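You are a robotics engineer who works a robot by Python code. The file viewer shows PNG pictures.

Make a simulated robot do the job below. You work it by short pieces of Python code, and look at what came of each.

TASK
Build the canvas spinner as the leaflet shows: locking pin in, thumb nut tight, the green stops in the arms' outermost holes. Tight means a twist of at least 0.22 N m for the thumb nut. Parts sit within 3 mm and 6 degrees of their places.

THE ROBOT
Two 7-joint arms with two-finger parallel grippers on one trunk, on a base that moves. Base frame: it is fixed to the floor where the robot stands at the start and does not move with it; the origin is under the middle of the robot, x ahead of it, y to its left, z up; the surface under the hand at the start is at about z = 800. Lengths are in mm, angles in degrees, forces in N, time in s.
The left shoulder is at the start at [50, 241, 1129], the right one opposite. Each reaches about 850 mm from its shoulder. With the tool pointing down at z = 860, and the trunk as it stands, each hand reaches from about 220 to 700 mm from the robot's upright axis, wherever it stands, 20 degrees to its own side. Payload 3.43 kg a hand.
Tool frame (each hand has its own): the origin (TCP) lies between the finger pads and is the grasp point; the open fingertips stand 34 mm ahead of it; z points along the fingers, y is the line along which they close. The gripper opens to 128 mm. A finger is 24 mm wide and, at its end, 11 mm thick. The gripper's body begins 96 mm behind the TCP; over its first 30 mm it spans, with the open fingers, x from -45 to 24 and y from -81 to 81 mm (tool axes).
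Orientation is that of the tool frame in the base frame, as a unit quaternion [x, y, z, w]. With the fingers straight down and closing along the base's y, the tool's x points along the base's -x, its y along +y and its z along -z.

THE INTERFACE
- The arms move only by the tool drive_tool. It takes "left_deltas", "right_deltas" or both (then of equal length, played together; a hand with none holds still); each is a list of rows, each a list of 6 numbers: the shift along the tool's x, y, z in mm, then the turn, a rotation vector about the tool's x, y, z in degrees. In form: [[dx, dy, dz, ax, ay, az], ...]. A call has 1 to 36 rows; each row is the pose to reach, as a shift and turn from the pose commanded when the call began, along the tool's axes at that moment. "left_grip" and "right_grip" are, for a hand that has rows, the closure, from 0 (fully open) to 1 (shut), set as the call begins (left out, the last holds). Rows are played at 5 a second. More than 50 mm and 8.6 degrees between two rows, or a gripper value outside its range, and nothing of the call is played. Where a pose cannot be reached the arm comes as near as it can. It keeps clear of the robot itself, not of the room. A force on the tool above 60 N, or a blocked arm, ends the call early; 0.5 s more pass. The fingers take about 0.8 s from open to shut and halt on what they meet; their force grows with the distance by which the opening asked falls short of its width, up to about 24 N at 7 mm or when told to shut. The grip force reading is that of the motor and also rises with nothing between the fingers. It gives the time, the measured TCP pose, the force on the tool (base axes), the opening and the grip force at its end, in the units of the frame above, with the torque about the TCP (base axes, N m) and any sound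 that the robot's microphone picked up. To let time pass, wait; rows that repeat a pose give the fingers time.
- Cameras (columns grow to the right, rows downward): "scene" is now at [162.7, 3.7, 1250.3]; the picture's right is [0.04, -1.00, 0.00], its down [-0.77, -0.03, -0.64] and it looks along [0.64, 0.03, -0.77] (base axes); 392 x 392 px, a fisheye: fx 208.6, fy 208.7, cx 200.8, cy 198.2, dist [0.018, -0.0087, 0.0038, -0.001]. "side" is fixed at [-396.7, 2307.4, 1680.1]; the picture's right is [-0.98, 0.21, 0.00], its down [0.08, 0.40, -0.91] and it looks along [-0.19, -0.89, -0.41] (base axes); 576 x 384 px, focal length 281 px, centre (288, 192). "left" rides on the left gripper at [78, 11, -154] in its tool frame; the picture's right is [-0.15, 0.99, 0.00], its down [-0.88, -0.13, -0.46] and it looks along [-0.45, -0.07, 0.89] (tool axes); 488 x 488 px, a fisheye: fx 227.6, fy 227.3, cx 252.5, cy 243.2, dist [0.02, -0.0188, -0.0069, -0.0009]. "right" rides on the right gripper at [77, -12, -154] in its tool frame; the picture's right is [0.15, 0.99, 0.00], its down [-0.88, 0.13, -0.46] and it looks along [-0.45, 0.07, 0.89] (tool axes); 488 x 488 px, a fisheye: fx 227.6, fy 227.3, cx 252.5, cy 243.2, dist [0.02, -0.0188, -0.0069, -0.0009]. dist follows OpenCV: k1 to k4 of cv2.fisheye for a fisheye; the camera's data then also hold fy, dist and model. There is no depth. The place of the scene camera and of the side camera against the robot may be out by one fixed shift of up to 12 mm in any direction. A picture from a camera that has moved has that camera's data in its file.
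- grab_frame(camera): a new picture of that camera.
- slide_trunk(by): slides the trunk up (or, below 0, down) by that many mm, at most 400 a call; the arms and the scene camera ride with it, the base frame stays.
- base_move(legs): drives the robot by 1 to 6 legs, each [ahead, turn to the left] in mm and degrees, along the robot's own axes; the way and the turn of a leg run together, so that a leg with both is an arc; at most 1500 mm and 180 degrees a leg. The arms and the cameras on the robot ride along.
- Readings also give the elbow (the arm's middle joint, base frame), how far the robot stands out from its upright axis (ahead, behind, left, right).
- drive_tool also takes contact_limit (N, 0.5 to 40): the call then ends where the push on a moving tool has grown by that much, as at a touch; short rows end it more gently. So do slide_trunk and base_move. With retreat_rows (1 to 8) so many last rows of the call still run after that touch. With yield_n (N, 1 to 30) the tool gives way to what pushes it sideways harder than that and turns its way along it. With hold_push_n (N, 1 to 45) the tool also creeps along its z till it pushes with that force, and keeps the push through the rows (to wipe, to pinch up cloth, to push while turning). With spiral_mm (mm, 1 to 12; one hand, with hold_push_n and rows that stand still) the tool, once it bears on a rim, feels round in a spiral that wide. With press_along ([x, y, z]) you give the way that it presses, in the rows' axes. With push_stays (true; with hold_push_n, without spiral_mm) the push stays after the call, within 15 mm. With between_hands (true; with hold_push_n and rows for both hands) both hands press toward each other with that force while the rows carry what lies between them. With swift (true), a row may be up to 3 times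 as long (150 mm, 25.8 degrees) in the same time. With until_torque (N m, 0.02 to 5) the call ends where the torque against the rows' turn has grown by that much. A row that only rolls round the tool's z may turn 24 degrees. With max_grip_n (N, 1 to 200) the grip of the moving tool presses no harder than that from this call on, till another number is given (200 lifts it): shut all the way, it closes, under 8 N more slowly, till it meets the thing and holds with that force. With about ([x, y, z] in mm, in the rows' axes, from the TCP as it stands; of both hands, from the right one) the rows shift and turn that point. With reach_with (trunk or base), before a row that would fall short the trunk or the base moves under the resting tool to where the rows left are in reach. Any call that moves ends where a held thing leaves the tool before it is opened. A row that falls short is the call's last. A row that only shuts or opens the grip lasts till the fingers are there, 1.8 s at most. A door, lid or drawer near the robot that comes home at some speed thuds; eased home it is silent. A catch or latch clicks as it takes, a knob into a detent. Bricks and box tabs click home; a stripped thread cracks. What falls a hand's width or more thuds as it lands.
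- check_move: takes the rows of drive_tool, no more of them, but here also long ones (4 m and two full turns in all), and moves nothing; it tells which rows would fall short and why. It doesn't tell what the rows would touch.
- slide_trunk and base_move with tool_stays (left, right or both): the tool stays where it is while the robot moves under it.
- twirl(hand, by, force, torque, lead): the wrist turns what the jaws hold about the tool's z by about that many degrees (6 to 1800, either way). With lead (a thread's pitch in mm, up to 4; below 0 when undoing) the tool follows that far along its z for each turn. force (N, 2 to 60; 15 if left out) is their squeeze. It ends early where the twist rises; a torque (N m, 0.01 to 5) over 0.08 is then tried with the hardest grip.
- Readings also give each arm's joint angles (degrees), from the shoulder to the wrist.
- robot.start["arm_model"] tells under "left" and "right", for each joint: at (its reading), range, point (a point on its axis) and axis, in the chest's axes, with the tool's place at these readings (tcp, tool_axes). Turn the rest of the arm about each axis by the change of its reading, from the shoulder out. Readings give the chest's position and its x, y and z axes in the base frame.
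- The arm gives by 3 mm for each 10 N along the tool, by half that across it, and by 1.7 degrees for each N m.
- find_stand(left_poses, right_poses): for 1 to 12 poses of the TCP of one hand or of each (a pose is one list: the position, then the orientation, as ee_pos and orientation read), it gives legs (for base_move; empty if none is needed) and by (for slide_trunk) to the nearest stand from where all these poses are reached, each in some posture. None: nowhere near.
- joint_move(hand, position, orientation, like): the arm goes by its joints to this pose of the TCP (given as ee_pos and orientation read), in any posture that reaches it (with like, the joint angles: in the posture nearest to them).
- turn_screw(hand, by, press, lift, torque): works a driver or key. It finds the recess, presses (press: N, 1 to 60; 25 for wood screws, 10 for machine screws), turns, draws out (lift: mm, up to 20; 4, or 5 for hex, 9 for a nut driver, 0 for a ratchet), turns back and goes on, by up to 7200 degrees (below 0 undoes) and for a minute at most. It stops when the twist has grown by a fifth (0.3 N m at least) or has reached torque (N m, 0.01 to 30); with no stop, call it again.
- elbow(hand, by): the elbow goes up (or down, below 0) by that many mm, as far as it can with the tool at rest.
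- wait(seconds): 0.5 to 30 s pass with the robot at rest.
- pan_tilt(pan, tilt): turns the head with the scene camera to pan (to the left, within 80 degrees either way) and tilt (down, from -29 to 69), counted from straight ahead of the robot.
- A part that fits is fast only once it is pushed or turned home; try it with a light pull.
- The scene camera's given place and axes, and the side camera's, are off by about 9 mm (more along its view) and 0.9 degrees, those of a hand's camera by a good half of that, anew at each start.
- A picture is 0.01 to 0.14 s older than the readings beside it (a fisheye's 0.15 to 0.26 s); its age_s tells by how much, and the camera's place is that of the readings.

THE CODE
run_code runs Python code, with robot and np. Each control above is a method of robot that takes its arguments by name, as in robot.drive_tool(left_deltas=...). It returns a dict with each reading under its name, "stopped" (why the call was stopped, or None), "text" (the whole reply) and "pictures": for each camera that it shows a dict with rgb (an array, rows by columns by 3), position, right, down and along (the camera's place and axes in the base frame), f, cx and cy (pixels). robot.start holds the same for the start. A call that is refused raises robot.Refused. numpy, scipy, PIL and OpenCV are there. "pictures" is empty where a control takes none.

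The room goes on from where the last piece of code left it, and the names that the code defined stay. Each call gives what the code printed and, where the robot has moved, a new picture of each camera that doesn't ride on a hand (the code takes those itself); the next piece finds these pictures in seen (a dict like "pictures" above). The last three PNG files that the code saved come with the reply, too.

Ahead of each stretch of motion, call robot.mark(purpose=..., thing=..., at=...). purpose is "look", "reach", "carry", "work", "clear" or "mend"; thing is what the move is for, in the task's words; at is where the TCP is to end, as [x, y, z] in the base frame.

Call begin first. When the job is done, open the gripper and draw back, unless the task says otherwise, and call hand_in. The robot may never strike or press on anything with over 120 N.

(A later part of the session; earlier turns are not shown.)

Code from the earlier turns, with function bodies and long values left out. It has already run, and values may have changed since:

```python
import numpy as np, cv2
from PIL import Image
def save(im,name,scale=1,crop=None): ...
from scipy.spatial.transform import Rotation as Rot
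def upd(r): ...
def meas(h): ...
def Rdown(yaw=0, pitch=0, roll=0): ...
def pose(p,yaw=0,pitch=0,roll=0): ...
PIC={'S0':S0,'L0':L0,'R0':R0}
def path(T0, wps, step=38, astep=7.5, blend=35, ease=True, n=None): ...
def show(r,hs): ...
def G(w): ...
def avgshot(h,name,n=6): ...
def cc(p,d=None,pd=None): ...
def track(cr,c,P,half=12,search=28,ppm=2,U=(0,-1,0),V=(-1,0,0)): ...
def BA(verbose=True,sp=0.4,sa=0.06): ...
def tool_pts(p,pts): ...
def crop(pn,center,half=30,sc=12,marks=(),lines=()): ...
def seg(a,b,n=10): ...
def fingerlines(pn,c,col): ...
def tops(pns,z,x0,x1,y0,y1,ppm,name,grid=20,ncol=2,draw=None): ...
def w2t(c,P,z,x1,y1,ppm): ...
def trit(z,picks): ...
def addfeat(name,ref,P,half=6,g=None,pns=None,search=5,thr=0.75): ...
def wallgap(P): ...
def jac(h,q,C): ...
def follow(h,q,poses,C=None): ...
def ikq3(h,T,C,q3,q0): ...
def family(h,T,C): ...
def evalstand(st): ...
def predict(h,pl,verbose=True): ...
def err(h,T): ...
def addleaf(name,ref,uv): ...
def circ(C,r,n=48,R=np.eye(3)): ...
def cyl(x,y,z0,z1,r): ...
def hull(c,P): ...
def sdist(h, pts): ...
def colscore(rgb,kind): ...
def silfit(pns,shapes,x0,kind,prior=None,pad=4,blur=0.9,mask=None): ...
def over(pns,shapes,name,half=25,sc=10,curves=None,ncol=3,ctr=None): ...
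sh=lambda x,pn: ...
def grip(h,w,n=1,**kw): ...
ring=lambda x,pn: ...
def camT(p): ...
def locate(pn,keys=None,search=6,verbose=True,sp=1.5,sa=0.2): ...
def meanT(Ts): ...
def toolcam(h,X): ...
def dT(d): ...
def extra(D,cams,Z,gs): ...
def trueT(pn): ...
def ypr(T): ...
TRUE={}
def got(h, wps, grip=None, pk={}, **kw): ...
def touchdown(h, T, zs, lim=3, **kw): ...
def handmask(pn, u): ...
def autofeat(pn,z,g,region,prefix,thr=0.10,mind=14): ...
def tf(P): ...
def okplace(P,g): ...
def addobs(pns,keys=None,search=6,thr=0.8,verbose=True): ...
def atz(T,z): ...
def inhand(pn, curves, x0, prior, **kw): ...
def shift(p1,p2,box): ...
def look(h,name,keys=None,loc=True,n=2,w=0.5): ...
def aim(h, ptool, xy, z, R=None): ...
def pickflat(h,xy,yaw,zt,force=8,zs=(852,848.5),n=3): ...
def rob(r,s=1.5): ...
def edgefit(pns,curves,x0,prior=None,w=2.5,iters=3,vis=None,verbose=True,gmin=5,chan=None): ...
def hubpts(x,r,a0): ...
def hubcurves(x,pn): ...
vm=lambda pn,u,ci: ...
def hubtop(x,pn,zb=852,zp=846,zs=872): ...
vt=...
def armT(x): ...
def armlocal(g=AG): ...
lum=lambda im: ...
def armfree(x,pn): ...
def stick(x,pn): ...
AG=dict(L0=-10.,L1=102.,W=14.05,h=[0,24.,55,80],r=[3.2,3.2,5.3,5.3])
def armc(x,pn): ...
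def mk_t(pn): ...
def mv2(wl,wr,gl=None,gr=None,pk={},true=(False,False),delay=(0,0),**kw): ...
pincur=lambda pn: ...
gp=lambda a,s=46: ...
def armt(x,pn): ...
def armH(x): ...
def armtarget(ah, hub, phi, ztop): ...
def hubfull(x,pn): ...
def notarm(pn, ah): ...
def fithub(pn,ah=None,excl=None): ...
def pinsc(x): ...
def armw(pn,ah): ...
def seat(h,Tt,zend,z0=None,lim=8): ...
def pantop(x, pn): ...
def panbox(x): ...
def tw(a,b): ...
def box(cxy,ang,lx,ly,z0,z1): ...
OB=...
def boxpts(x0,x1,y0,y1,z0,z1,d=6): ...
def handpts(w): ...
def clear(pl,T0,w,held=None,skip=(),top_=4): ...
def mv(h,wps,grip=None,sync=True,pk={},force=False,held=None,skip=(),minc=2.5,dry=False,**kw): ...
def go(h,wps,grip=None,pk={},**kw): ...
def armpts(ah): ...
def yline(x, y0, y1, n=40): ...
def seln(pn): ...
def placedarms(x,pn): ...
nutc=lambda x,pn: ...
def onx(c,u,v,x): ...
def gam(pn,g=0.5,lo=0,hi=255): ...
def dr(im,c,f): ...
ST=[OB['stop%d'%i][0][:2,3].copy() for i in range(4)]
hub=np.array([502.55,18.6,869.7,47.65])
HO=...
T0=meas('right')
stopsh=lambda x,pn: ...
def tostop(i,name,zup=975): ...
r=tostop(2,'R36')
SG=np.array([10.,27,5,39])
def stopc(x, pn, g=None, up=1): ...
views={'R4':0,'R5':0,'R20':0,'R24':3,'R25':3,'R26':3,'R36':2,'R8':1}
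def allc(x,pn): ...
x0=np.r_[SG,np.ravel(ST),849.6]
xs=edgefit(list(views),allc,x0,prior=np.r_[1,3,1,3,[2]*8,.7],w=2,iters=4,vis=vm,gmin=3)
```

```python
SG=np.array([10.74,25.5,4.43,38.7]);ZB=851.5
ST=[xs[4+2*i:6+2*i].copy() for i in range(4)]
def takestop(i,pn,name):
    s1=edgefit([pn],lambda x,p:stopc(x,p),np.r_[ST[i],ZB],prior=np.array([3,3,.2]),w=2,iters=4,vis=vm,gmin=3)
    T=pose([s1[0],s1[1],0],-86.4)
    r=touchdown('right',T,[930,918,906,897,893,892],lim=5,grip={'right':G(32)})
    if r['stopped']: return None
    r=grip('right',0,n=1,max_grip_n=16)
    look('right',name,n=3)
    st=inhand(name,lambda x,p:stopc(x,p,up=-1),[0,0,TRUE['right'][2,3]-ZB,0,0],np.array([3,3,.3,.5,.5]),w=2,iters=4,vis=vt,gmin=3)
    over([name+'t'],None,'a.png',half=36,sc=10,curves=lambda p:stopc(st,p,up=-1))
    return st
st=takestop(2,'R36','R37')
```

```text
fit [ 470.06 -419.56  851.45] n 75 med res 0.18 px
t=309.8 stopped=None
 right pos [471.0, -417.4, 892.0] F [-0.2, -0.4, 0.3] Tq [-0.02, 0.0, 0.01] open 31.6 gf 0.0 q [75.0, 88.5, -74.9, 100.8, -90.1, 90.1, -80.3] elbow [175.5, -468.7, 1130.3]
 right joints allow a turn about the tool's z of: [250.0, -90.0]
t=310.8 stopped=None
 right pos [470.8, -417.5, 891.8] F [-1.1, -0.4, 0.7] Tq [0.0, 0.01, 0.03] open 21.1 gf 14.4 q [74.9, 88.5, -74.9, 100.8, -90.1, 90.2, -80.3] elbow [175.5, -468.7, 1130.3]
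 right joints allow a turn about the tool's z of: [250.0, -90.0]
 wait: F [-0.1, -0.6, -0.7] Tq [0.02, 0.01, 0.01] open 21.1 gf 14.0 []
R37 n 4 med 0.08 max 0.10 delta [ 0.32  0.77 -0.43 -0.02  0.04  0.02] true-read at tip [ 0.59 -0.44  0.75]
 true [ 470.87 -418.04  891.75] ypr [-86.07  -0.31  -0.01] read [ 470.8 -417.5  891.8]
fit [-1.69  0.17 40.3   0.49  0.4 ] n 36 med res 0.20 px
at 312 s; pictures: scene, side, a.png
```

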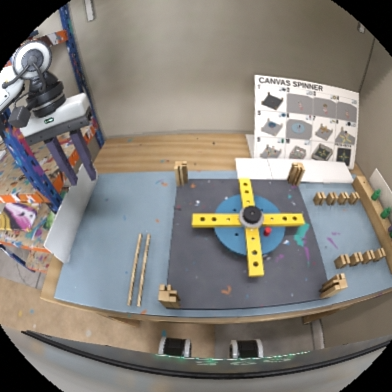

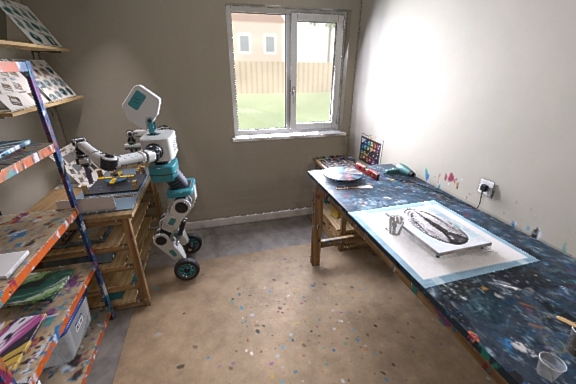

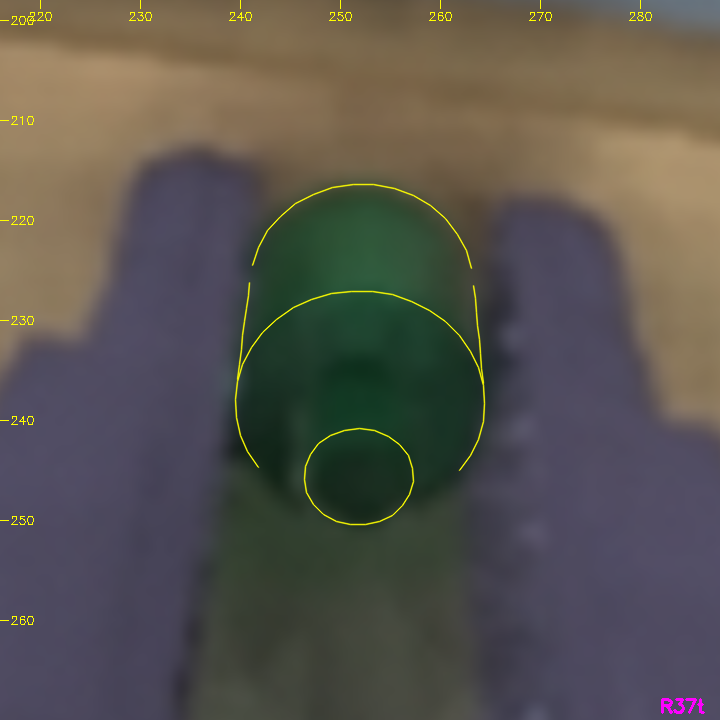

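```python
def holeat(hb,k,r=106): a=np.radians(hb[3]-45+90*k);return np.array(hb[:2])+r*np.array([np.cos(a),np.sin(a)])
DONE=[]
def hullmask(pn,u,shapes,pad=2.5):
    ok=np.ones(len(u),bool)
    for P in shapes: ok&=sdist(hull(cc(pn),P),u.astype(float))<-pad
    return ok
def armvis(st):
    def f(pn,u,ci):
        sh=[cyl(*hub[:2],880,890,28.2),cyl(*hub[:2],890,905,20),cyl(472.4,-15.4,870,889,7)]+[cyl(*HO[k],880,906,11) for k in DONE]+[cyl(*HO[k],906,919,5) for k in DONE]
        if st is not None: sh+=[tool_pts(PIC[pn],cyl(st[0],st[1],st[2]-39,st[2],11))]
        return vm(pn,u,ci)&hullmask(pn,u,sh)
    return f
def carrystop(i,k,st,name,yaw=-86.4):
    del OB['stop%d'%i]
    robot.mark(purpose='carry',thing='green stop',at=[float(HO[k][0]),float(HO[k][1]),921])
    T0=meas('right');A=atz(T0,935);A2=T0.copy();A2[:3,3]+=[0,25,0];A2[2,3]=982
    Hh=aim('right',[st[0],st[1],45],HO[k],946,R=Rdown(yaw));B=atz(Hh,982);B[1,3]-=8
    r=go('right',[A,A2,B,Hh],pk=dict(blend=22,step=40),held=cyl(st[0],st[1],0,st[2]+14,11),skip=('rack',))
    if not r: return None
    look('right',name,n=3)
    st2=inhand(name,lambda x,p:stopc(x,p,up=-1),st*[1,1,1,0,0],np.array([3,3,.3,.5,.5]),w=2,iters=4,vis=vt,gmin=3)
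    h2=edgefit([name],placedarms,hub,prior=np.array([1,1,.3,3]),chan=lum,vis=armvis(st2))
    print('hole',holeat(h2,k),'peg',tool_pts(PIC[name],[st2[:3]+[0,0,10]]))
    over([name],None,'a.png',half=60,sc=7,ctr=[*HO[k],880],curves=lambda p:[tool_pts(PIC[p],P) for P in stopc(st2,p+'t',up=-1)]+placedarms(h2,p))
    return st2,h2
o=carrystop(2,1,st,'R38')
if o:
    st2,h2=o
    look('left','L41',w=0,n=4);avgshot('scene','S9',4)
    Pq=tool_pts(PIC['R38'],[st2[:3]])[0]
    over(['L41','S9'],lambda p:[cyl(Pq[0],Pq[1],Pq[2],Pq[2]+25.5,10.8)],'b.png',half=20,sc=16)
    tops(['R38'],850,380,640,-460,-370,3,'c.png',ncol=1)
```

```text
pred right end q [ 89.   6. -79.  89. -92. 101.  -9.] elbow [ 450. -166. 1127.] min margin 8 max err 0.2 min wall gap 93 rows 18
 clearance: armLeft 12@0.99, panelR 15@0.00, nut 23@0.78, stud 25@0.80
t=315.6 stopped=None
 right pos [497.8, 126.3, 943.8] F [-0.8, 0.0, -0.5] Tq [0.02, 0.01, -0.01] open 20.8 gf 13.7 q [92.4, 6.3, -83.7, 89.2, -87.9, 96.6, -8.9] elbow [450.1, -166.7, 1147.9]
 right joints allow a turn about the tool's z of: [180.0, -160.0]
 wait: F [-0.4, 0.5, -0.6] Tq [0.03, 0.0, -0.05] open 20.8 gf 13.4 []
R38 n 17 med 0.11 max 0.23 delta [ 0.53  0.09 -0.14  0.   -0.06 -0.01] true-read at tip [0.28 0.05 0.17]
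 true [499.78 125.76 943.99] ypr [-86.58  -0.04   0.23] read [497.7 126.1 944. ]
fit [-1.68 -0.12 40.4   0.25  0.43] n 33 med res 0.21 px
fit [502.65  18.99 869.09  47.62] n 153 med res 0.29 px
hole [497.8  124.88] peg [[499.97 124.13 893.58]]
L41 n 10 med 0.06 max 0.25 delta [ 0.23  0.23 -0.44  0.07  0.04 -0.06] true-read at tip [-0.3  0.3  0.4]
 true [ 514.77  381.44 1011.75] ypr [20.15  0.06 -0.  ] read [ 514.9  381.1 1011.1]
at 316 s; pictures: scene, side, a.png, b.png, c.png
```

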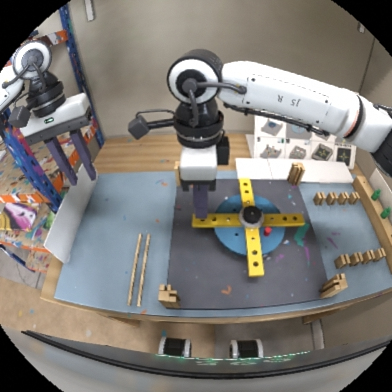

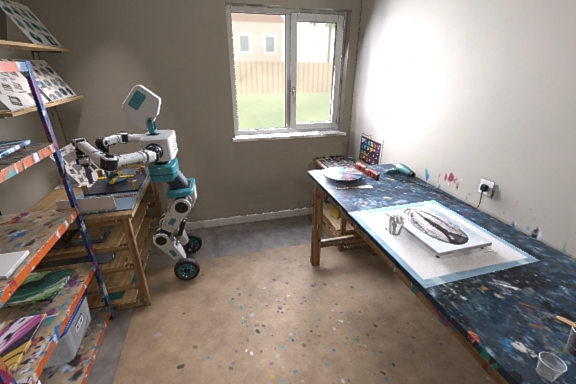

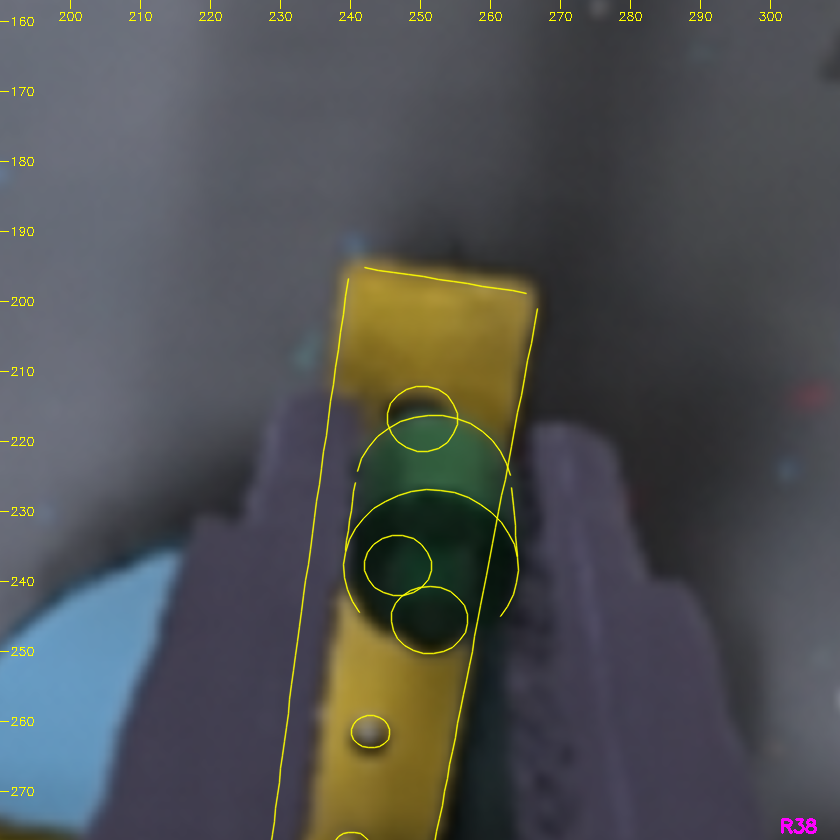

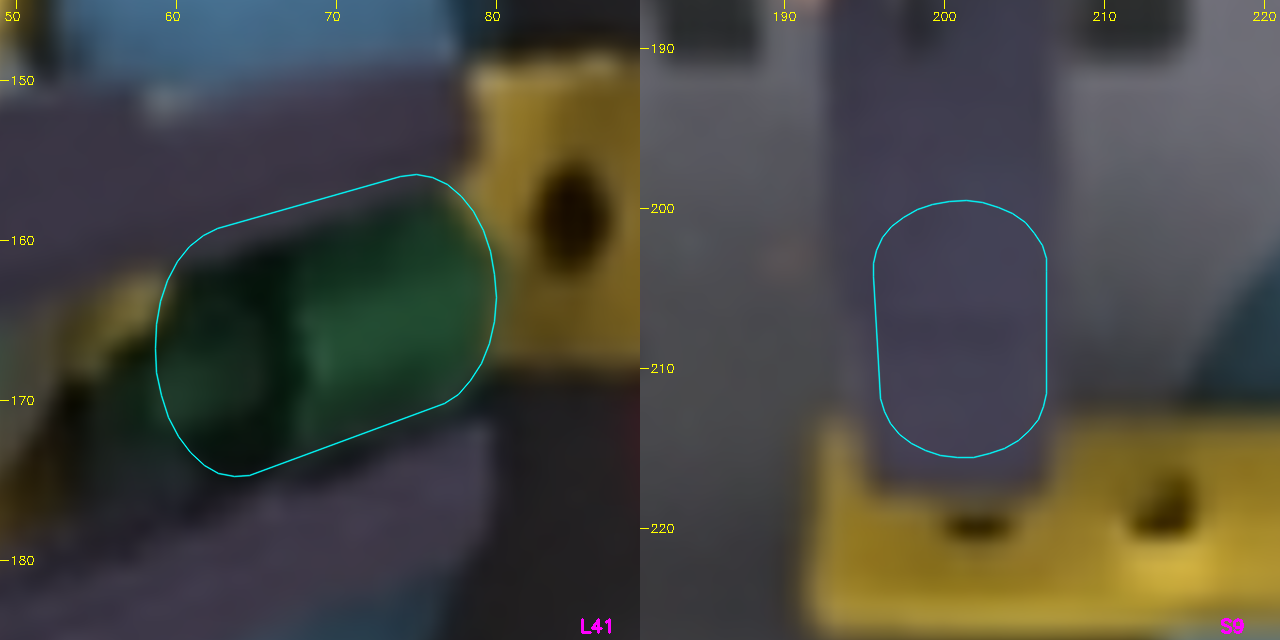

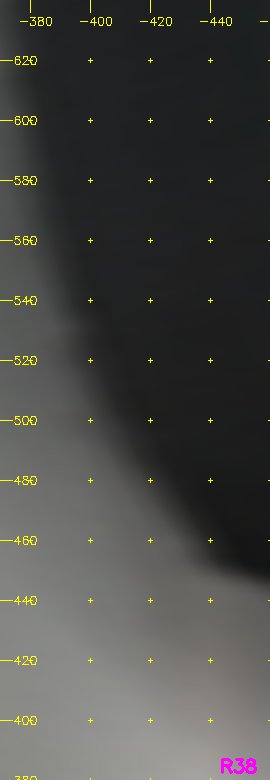

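```python
tops(['S9','L41','R35'],850,370,720,-470,-370,3,'a.png',ncol=3)
save(PIC['L41'],'b.png',2)
save(PIC['S9'],'c.png',8,(330,150,392,290))
```

```text
at 316 s; pictures: a.png, b.png, c.png
```

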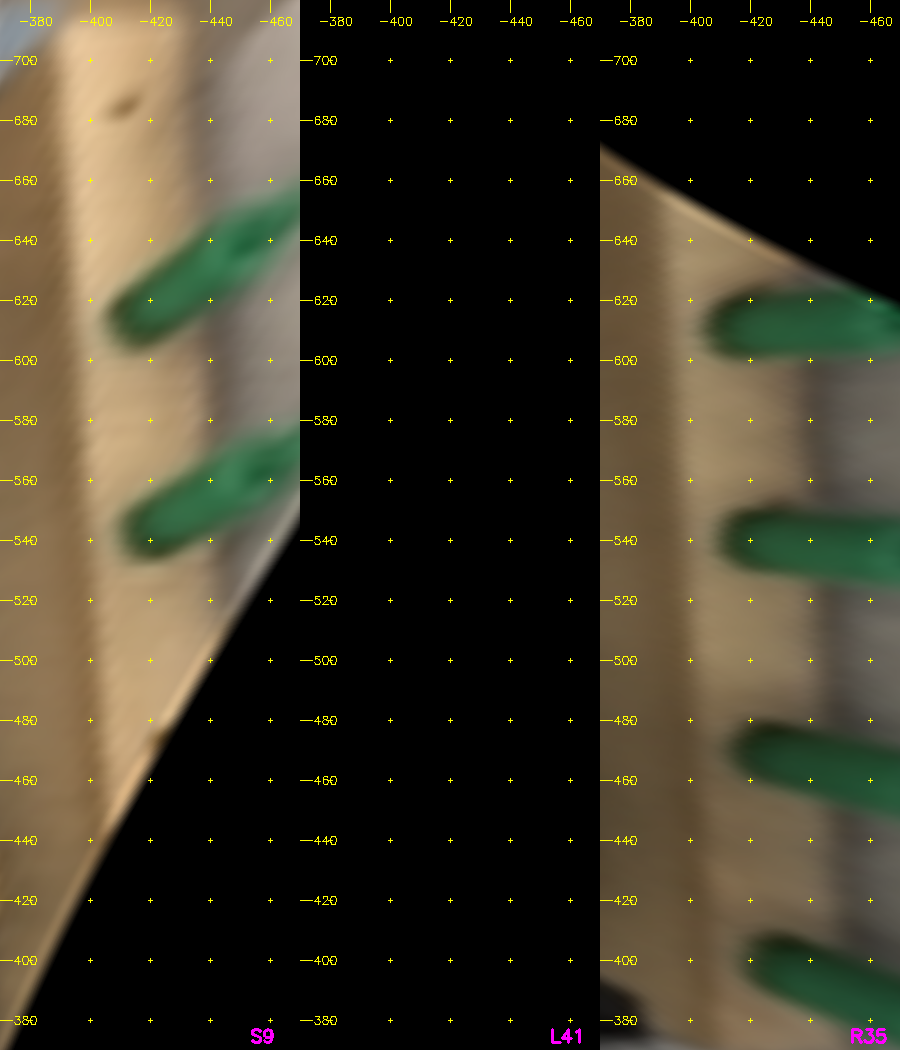

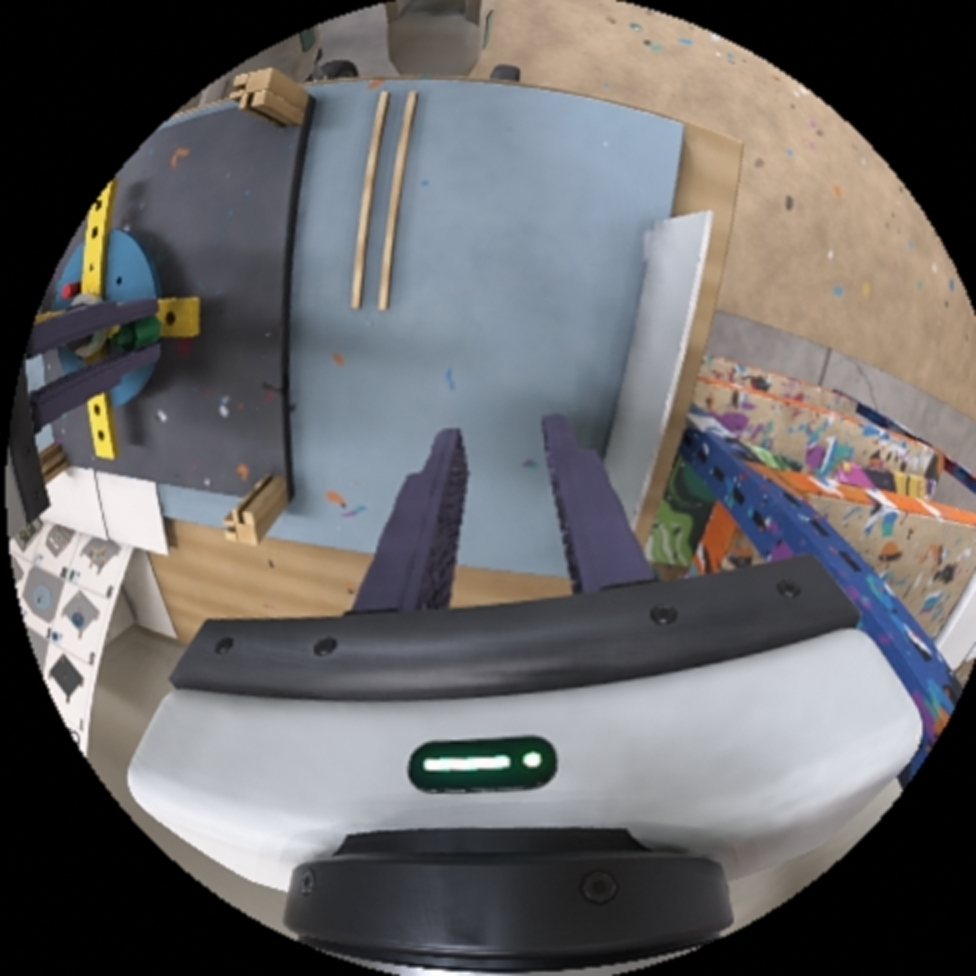

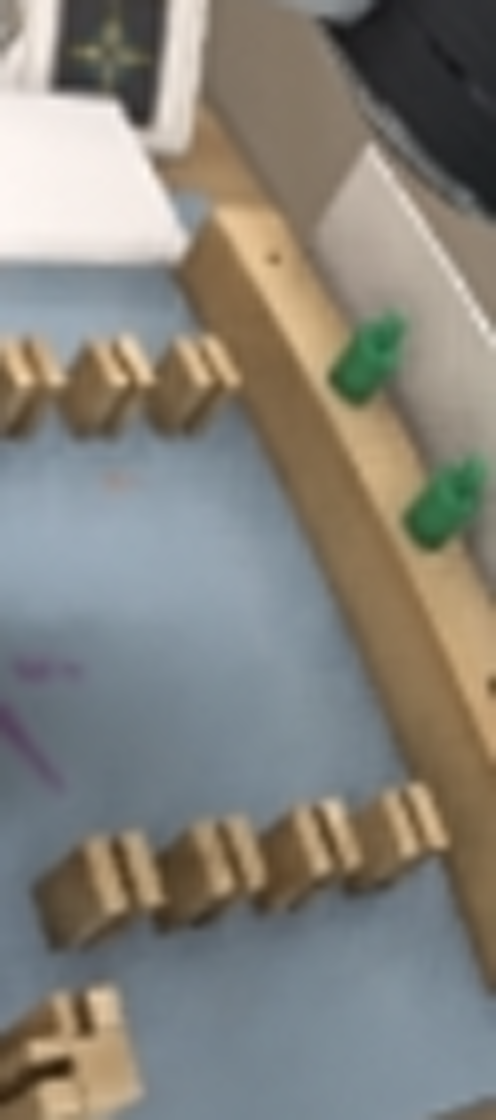

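```python
print(AG)
def dr(im,c,f):
    for P in armc([hub[0]+26*np.cos(np.radians(92.65)),hub[1]+26*np.sin(np.radians(92.65)),879.8,92.65],'R38'):
        cv2.polylines(im,[np.round(f(P)).astype(np.int32)],False,(255,0,0),1)
tops(['R38','L41','R35'],879.8,472,522,85,160,8,'a.png',grid=10,ncol=3,draw=dr)
```

```text
{'L0': -10.0, 'L1': 102.0, 'W': 14.05, 'h': [0, 24.0, 55, 80], 'r': [3.2, 3.2, 5.3, 5.3]}
at 316 s; pictures: a.png
```

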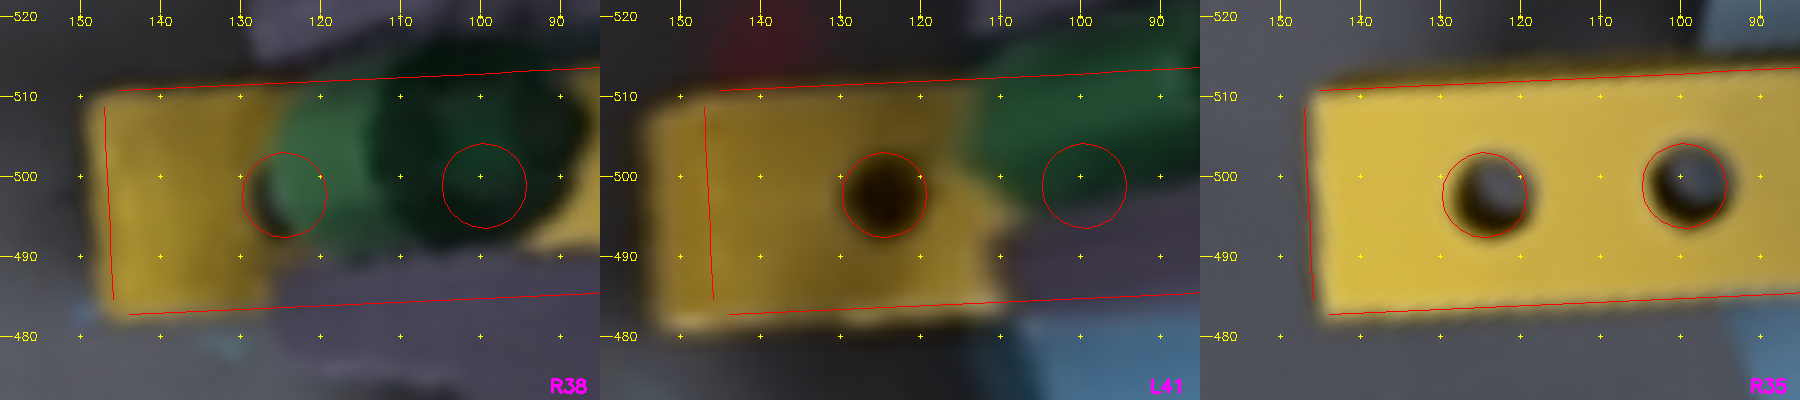

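```python
def setstop(k,st2,hxy,name,yaw=-86.4):
    Tt=aim('right',[st2[0],st2[1],46],hxy,920,R=Rdown(yaw));z0=TRUE['right'][2,3]
    r=touchdown('right',Tt,[z0-2,z0-6,935,932.5,930.5,928.5,926.5,924.5,922.5,921,919.8,919],lim=6)
    look('right',name,n=3)
    st3=inhand(name,lambda x,p:stopc(x,p,up=-1),st2*[1,1,1,0,0],np.array([1,1,2,.5,.5]),w=2,iters=4,vis=vt,gmin=3)
    print('stop base',tool_pts(PIC[name],[st3[:3]]),'by old in-hand',tool_pts(PIC[name],[st2[:3]]))
    over([name],None,'a.png',half=45,sc=9,ctr=[*hxy,890],curves=lambda p:[tool_pts(PIC[p],P) for P in stopc(st3,p+'t',up=-1)])
    return st3
st3=setstop(1,st2,[497.3,123.8],'R39')
```

```text
t=318.8 stopped=None
 right pos [497.7, 126.2, 922.2] F [0.5, -0.5, 0.1] Tq [0.02, 0.03, 0.01] open 20.8 gf 13.5 q [90.2, 6.6, -85.3, 89.9, -89.5, 94.8, -8.7] elbow [450.5, -169.7, 1131.3]
 right joints allow a turn about the tool's z of: [180.0, -160.0]
 wait: F [-0.1, -0.2, -0.1] Tq [-0.01, -0.01, 0.01] open 20.8 gf 13.3 []
R39 n 19 med 0.14 max 0.30 delta [ 0.37  1.46  1.16 -0.11 -0.   -0.03] true-read at tip [ 0.8  -2.06 -0.22]
 true [497.08 125.67 920.76] ypr [-86.56   0.03  -0.28] read [497.7 126.2 922.2]
fit [-1.42 -0.13 39.56  0.18  0.47] n 29 med res 0.10 px
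stop base [[496.85 124.21 881.2 ]] by old in-hand [[496.87 123.95 880.36]]
at 319 s; pictures: scene, side, a.png
```

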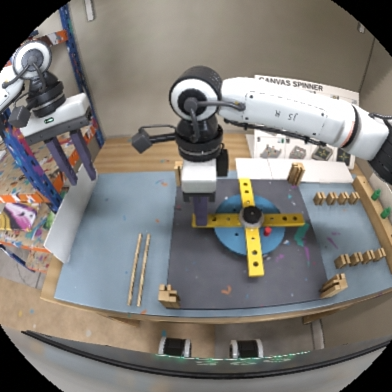

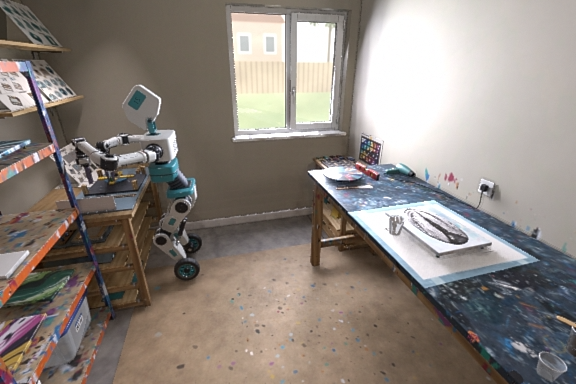

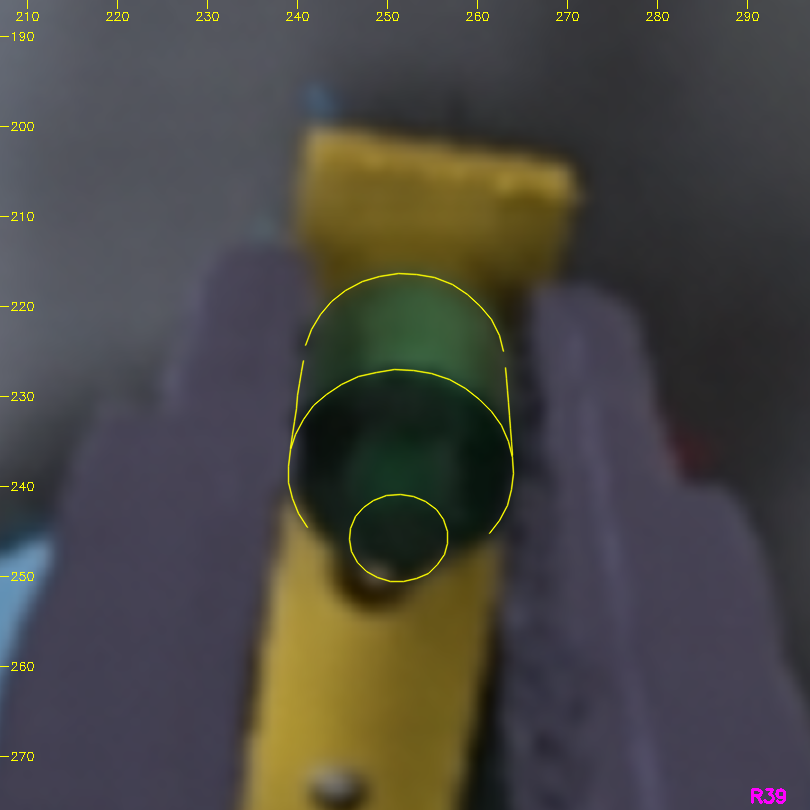

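```python
robot.mark(purpose='work',thing='green stop',at=[497.1,125.6,919])
r=robot.drive_tool(right_deltas=[[0,0,z,0,0,0] for z in (1,2,3,4,4.5)],contact_limit=5);upd(r);show(r,['right'])
look('right','R40',n=3)
st3=inhand('R40',lambda x,p:stopc(x,p,up=-1),st2*[1,1,1,0,0],np.array([1,1,2,.5,.5]),w=2,iters=4,vis=vt,gmin=3)
print('stop base',tool_pts(PIC['R40'],[st3[:3]]),'by old in-hand',tool_pts(PIC['R40'],[st2[:3]]))
look('left','L42',w=0,n=4)
over(['R40','L42'],None,'a.png',half=30,sc=12,ctr=[497.3,123.8,890],curves=lambda p:stopc([497.3,123.8,879.8],p))
```

```text
t=320.6 stopped=None
 right pos [494.9, 125.7, 917.5] F [0.4, 0.6, 1.4] Tq [0.04, 0.01, -0.03] open 20.8 gf 13.6 q [89.9, 6.6, -85.6, 90.1, -89.8, 94.4, -8.6] elbow [449.6, -169.4, 1133.5]
 right joints allow a turn about the tool's z of: [180.0, -160.0]
 wait: F [-0.5, -0.7, 1.2] Tq [-0.03, -0.04, -0.05] open 20.8 gf 13.6 []
R40 n 19 med 0.11 max 0.38 delta [-0.19  0.73  0.63 -0.04  0.    0.04] true-read at tip [ 0.05 -1.09 -0.17]
 true [496.25 125.75 916.7 ] ypr [-86.58   0.03  -0.23] read [494.9 125.7 917.5]
fit [-1.41  0.01 39.76  0.34  0.68] n 32 med res 0.21 px
stop base [[496.19 124.31 876.94]] by old in-hand [[496.07 124.04 876.3 ]]
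L42 n 10 med 0.06 max 0.27 delta [ 0.27  0.21 -0.45  0.07  0.03 -0.06] true-read at tip [-0.33  0.31  0.4 ]
 true [ 514.67  381.45 1011.76] ypr [20.14  0.07 -0.01] read [ 514.9  381.1 1011.1]
at 321 s; pictures: scene, side, a.png
```

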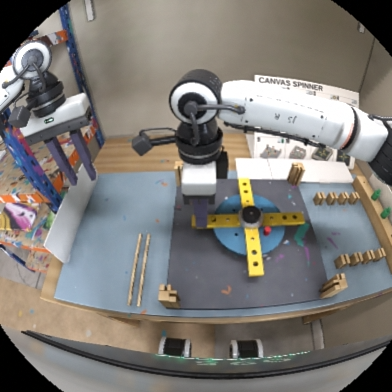

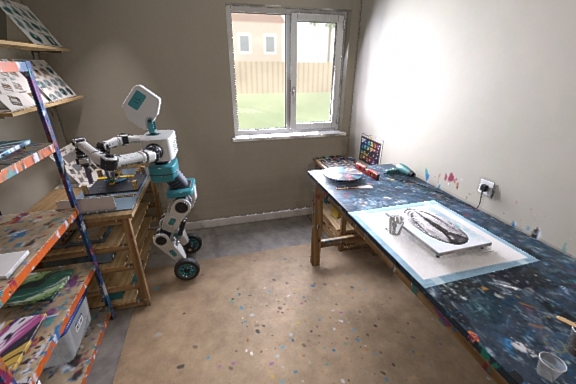

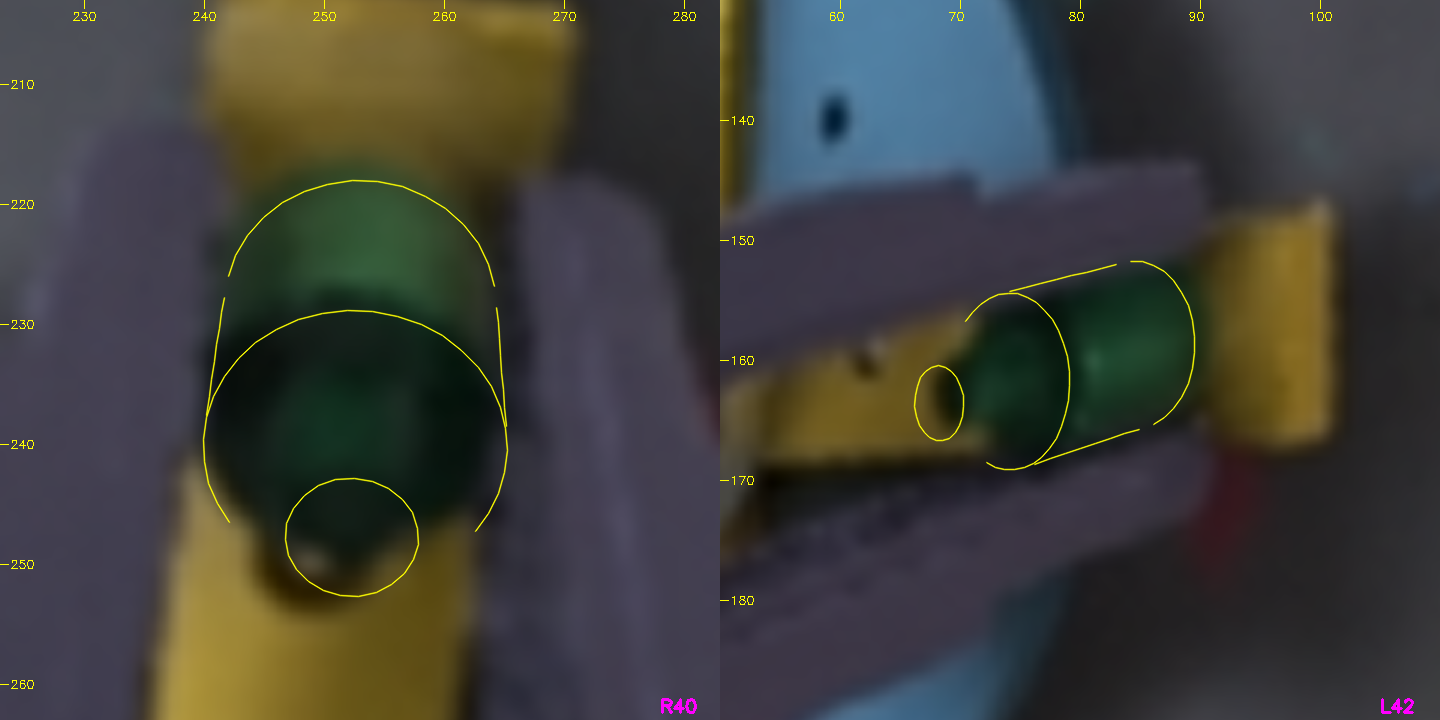

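```python
def dr(im,c,f):
    for k in range(4):
        a=2.65+90*k
        for P in armc([hub[0]+26*np.cos(np.radians(a)),hub[1]+26*np.sin(np.radians(a)),879.8,a],'R38'):
            cv2.polylines(im,[np.round(f(P)).astype(np.int32)],False,(255,0,0),1)
avgshot('scene','S10',4)
tops(['L41','L42'],879.8,370,640,-30,170,4,'a.png',grid=20,ncol=2,draw=dr)
A=cv2.resize(PIC['S9']['rgb'][170:285,185:312],None,fx=7,fy=7,interpolation=cv2.INTER_CUBIC);B=cv2.resize(PIC['S10']['rgb'][170:285,185:312],None,fx=7,fy=7,interpolation=cv2.INTER_CUBIC)
Image.fromarray(np.hstack([A,B])).save('b.png')
```

```text
at 321 s; pictures: a.png, b.png
```

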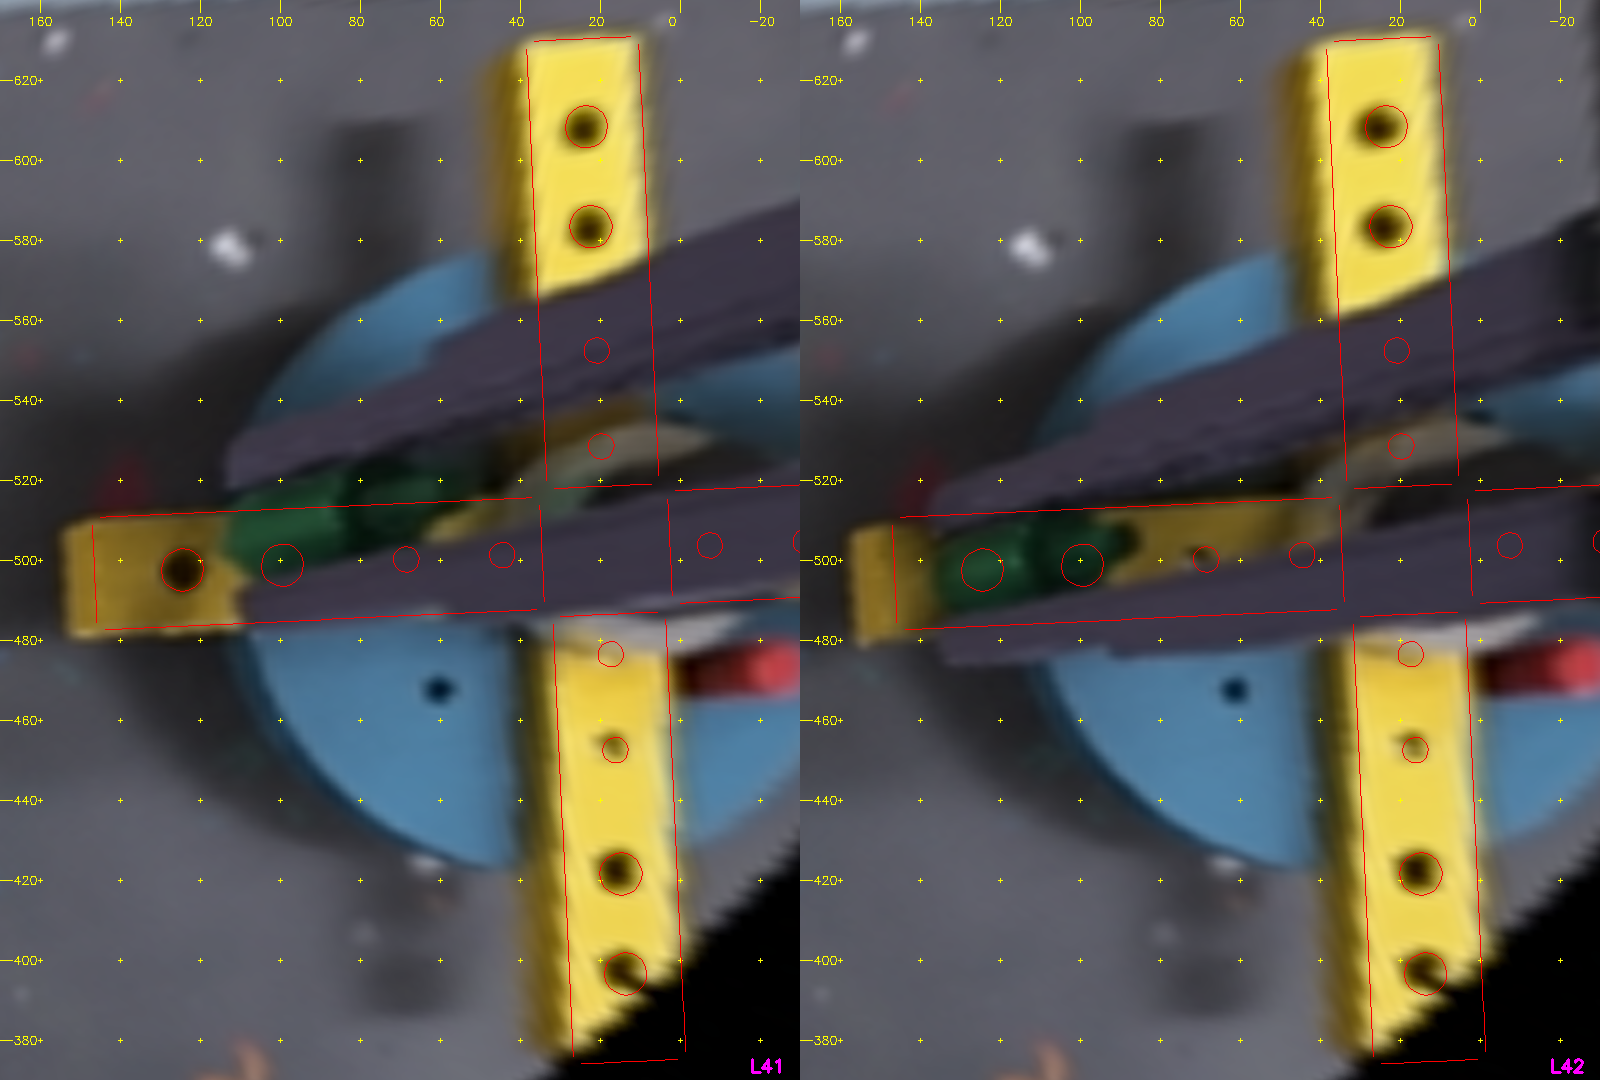

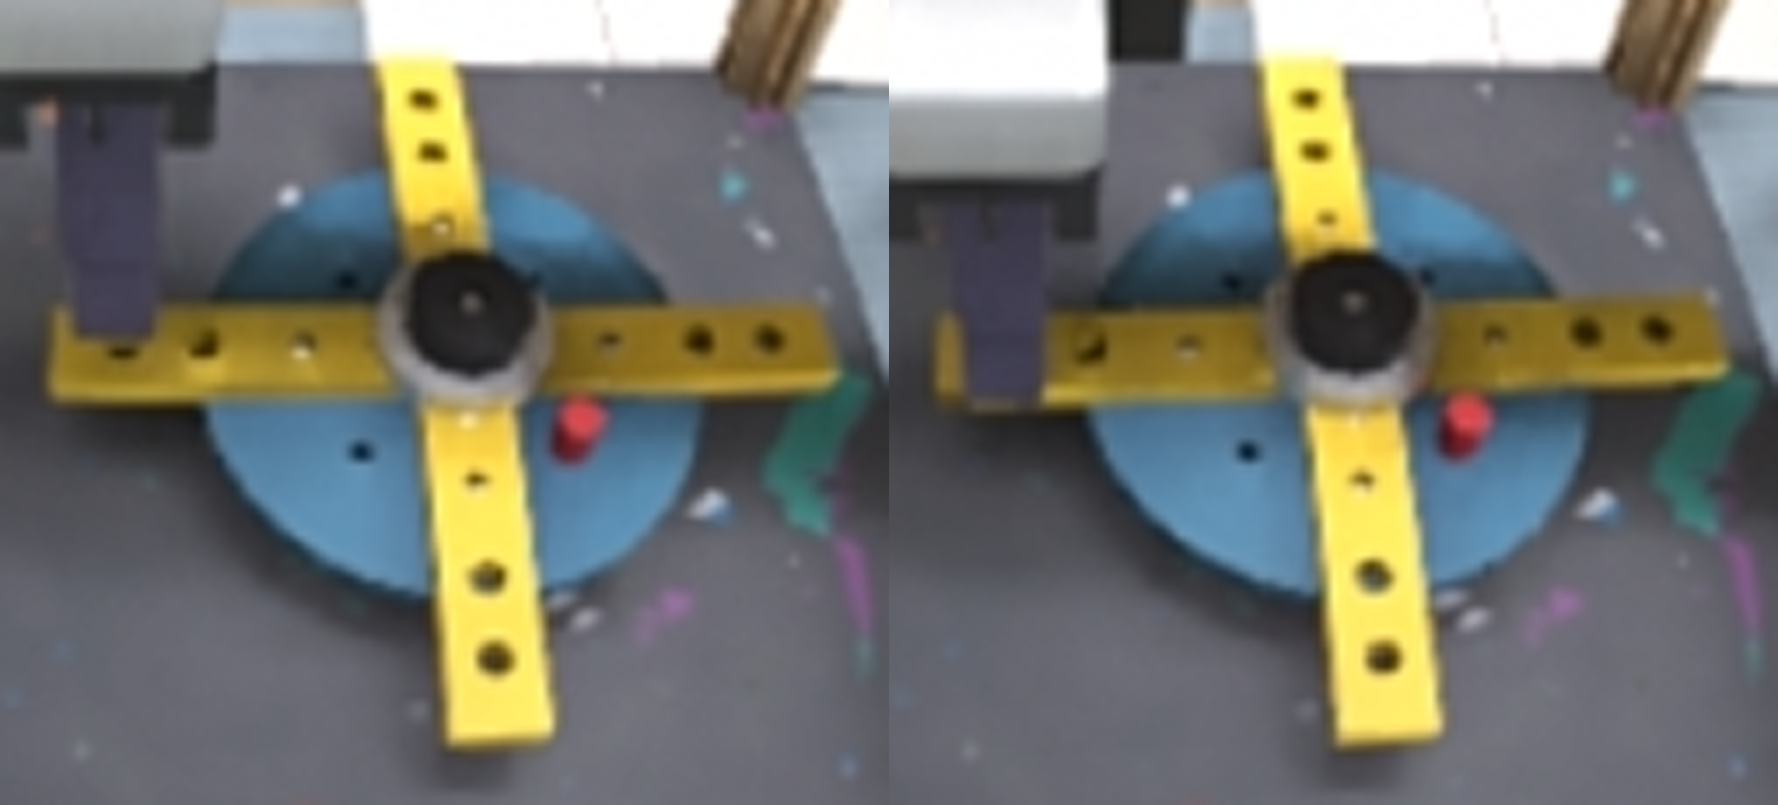

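```python
robot.mark(purpose='clear',thing='green stop',at=[497,125,975])
r=robot.drive_tool(right_deltas=[[0,0,-3,0,0,0]]);upd(r)
grip('right',34)
DONE.append(1);OB['pstop1']=box(HO[1],3,22,22,880,919)
def tostop(i,name,zup=972,skip=()):
    T0=meas('right');Hs=pose([*ST[i],935],-86.4);A=atz(T0,zup);B=pose([ST[i][0],ST[i][1]+14,zup],-86.4);Hs[1,3]+=2
    robot.mark(purpose='reach',thing='green stop',at=[float(ST[i][0]),float(ST[i][1]),892])
    r=go('right',[A,B,Hs],pk=dict(blend=20,step=40),skip=skip,minc=2)
    if r: look('right',name,n=3)
    return r
r=tostop(0,'R41',skip=('armLeft',))
if r:
    look('left','L43',w=0,n=4)
    s=edgefit(['L43'],lambda x,p:stopc(x,p),[497.3,123.8,879.8,0,0],prior=np.array([.5,.5,3,2,2]),w=2,iters=4,vis=vm,gmin=3)
    over(['L43'],None,'b.png',half=30,sc=12,ctr=[497.3,123.8,890],curves=lambda p:stopc([497.3,123.8,879.8],p))
    over(['R41'],None,'a.png',half=90,sc=5,ctr=[580,-412,860],curves=lambda p:stopc([*ST[0],ZB],p))
```

```text
t=322.4 stopped=None
 right pos [496.4, 124.9, 920.6] F [0.0, 0.0, -0.1] Tq [0.02, -0.01, -0.02] open 33.9 gf 0.0 q [90.1, 6.6, -85.4, 90.0, -89.6, 94.6, -8.7] elbow [449.8, -170.0, 1131.8]
 right joints allow a turn about the tool's z of: [180.0, -160.0]
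 pred right end q [ 90.  61. -81.  66. -94.  98. -88.] elbow [ 312. -420. 1132.] min margin 12 max err 0.2 min wall gap 135 rows 17
 clearance: pstop1 4@0.00, stop0 9@0.99, panelR 16@0.99, hub 29@0.00
t=326.2 stopped=None
 right pos [611.3, -407.0, 935.3] F [0.4, -0.2, -0.3] Tq [-0.01, 0.02, 0.01] open 33.9 gf 0.1 q [92.0, 61.0, -83.8, 65.9, -92.4, 97.6, -87.4] elbow [312.2, -418.9, 1133.6]
 right joints allow a turn about the tool's z of: [260.0, -80.0]
 wait: F [-0.9, 0.2, 0.0] Tq [0.01, -0.03, 0.0] open 33.9 gf 0.0 []
R41 n 3 med 0.21 max 0.29 delta [ 0.81  1.62  1.36 -0.18  0.08  0.01] true-read at tip [ 1.62 -2.4  -0.2 ]
 true [ 611.23 -407.9   934.8 ] ypr [-86.57   0.21   0.19] read [ 611.2 -407.   935.3]
L43 n 14 med 0.08 max 0.35 delta [ 0.51  0.21 -0.38  0.09  0.   -0.09] true-read at tip [-0.38  0.43  0.31]
 true [ 514.72  381.59 1011.67] ypr [20.16  0.04 -0.05] read [ 514.9  381.1 1011.1]
fit [497.5  124.02 879.25   0.03  -0.05] n 82 med res 0.11 px
at 327 s; pictures: scene, side, b.png, a.png
```

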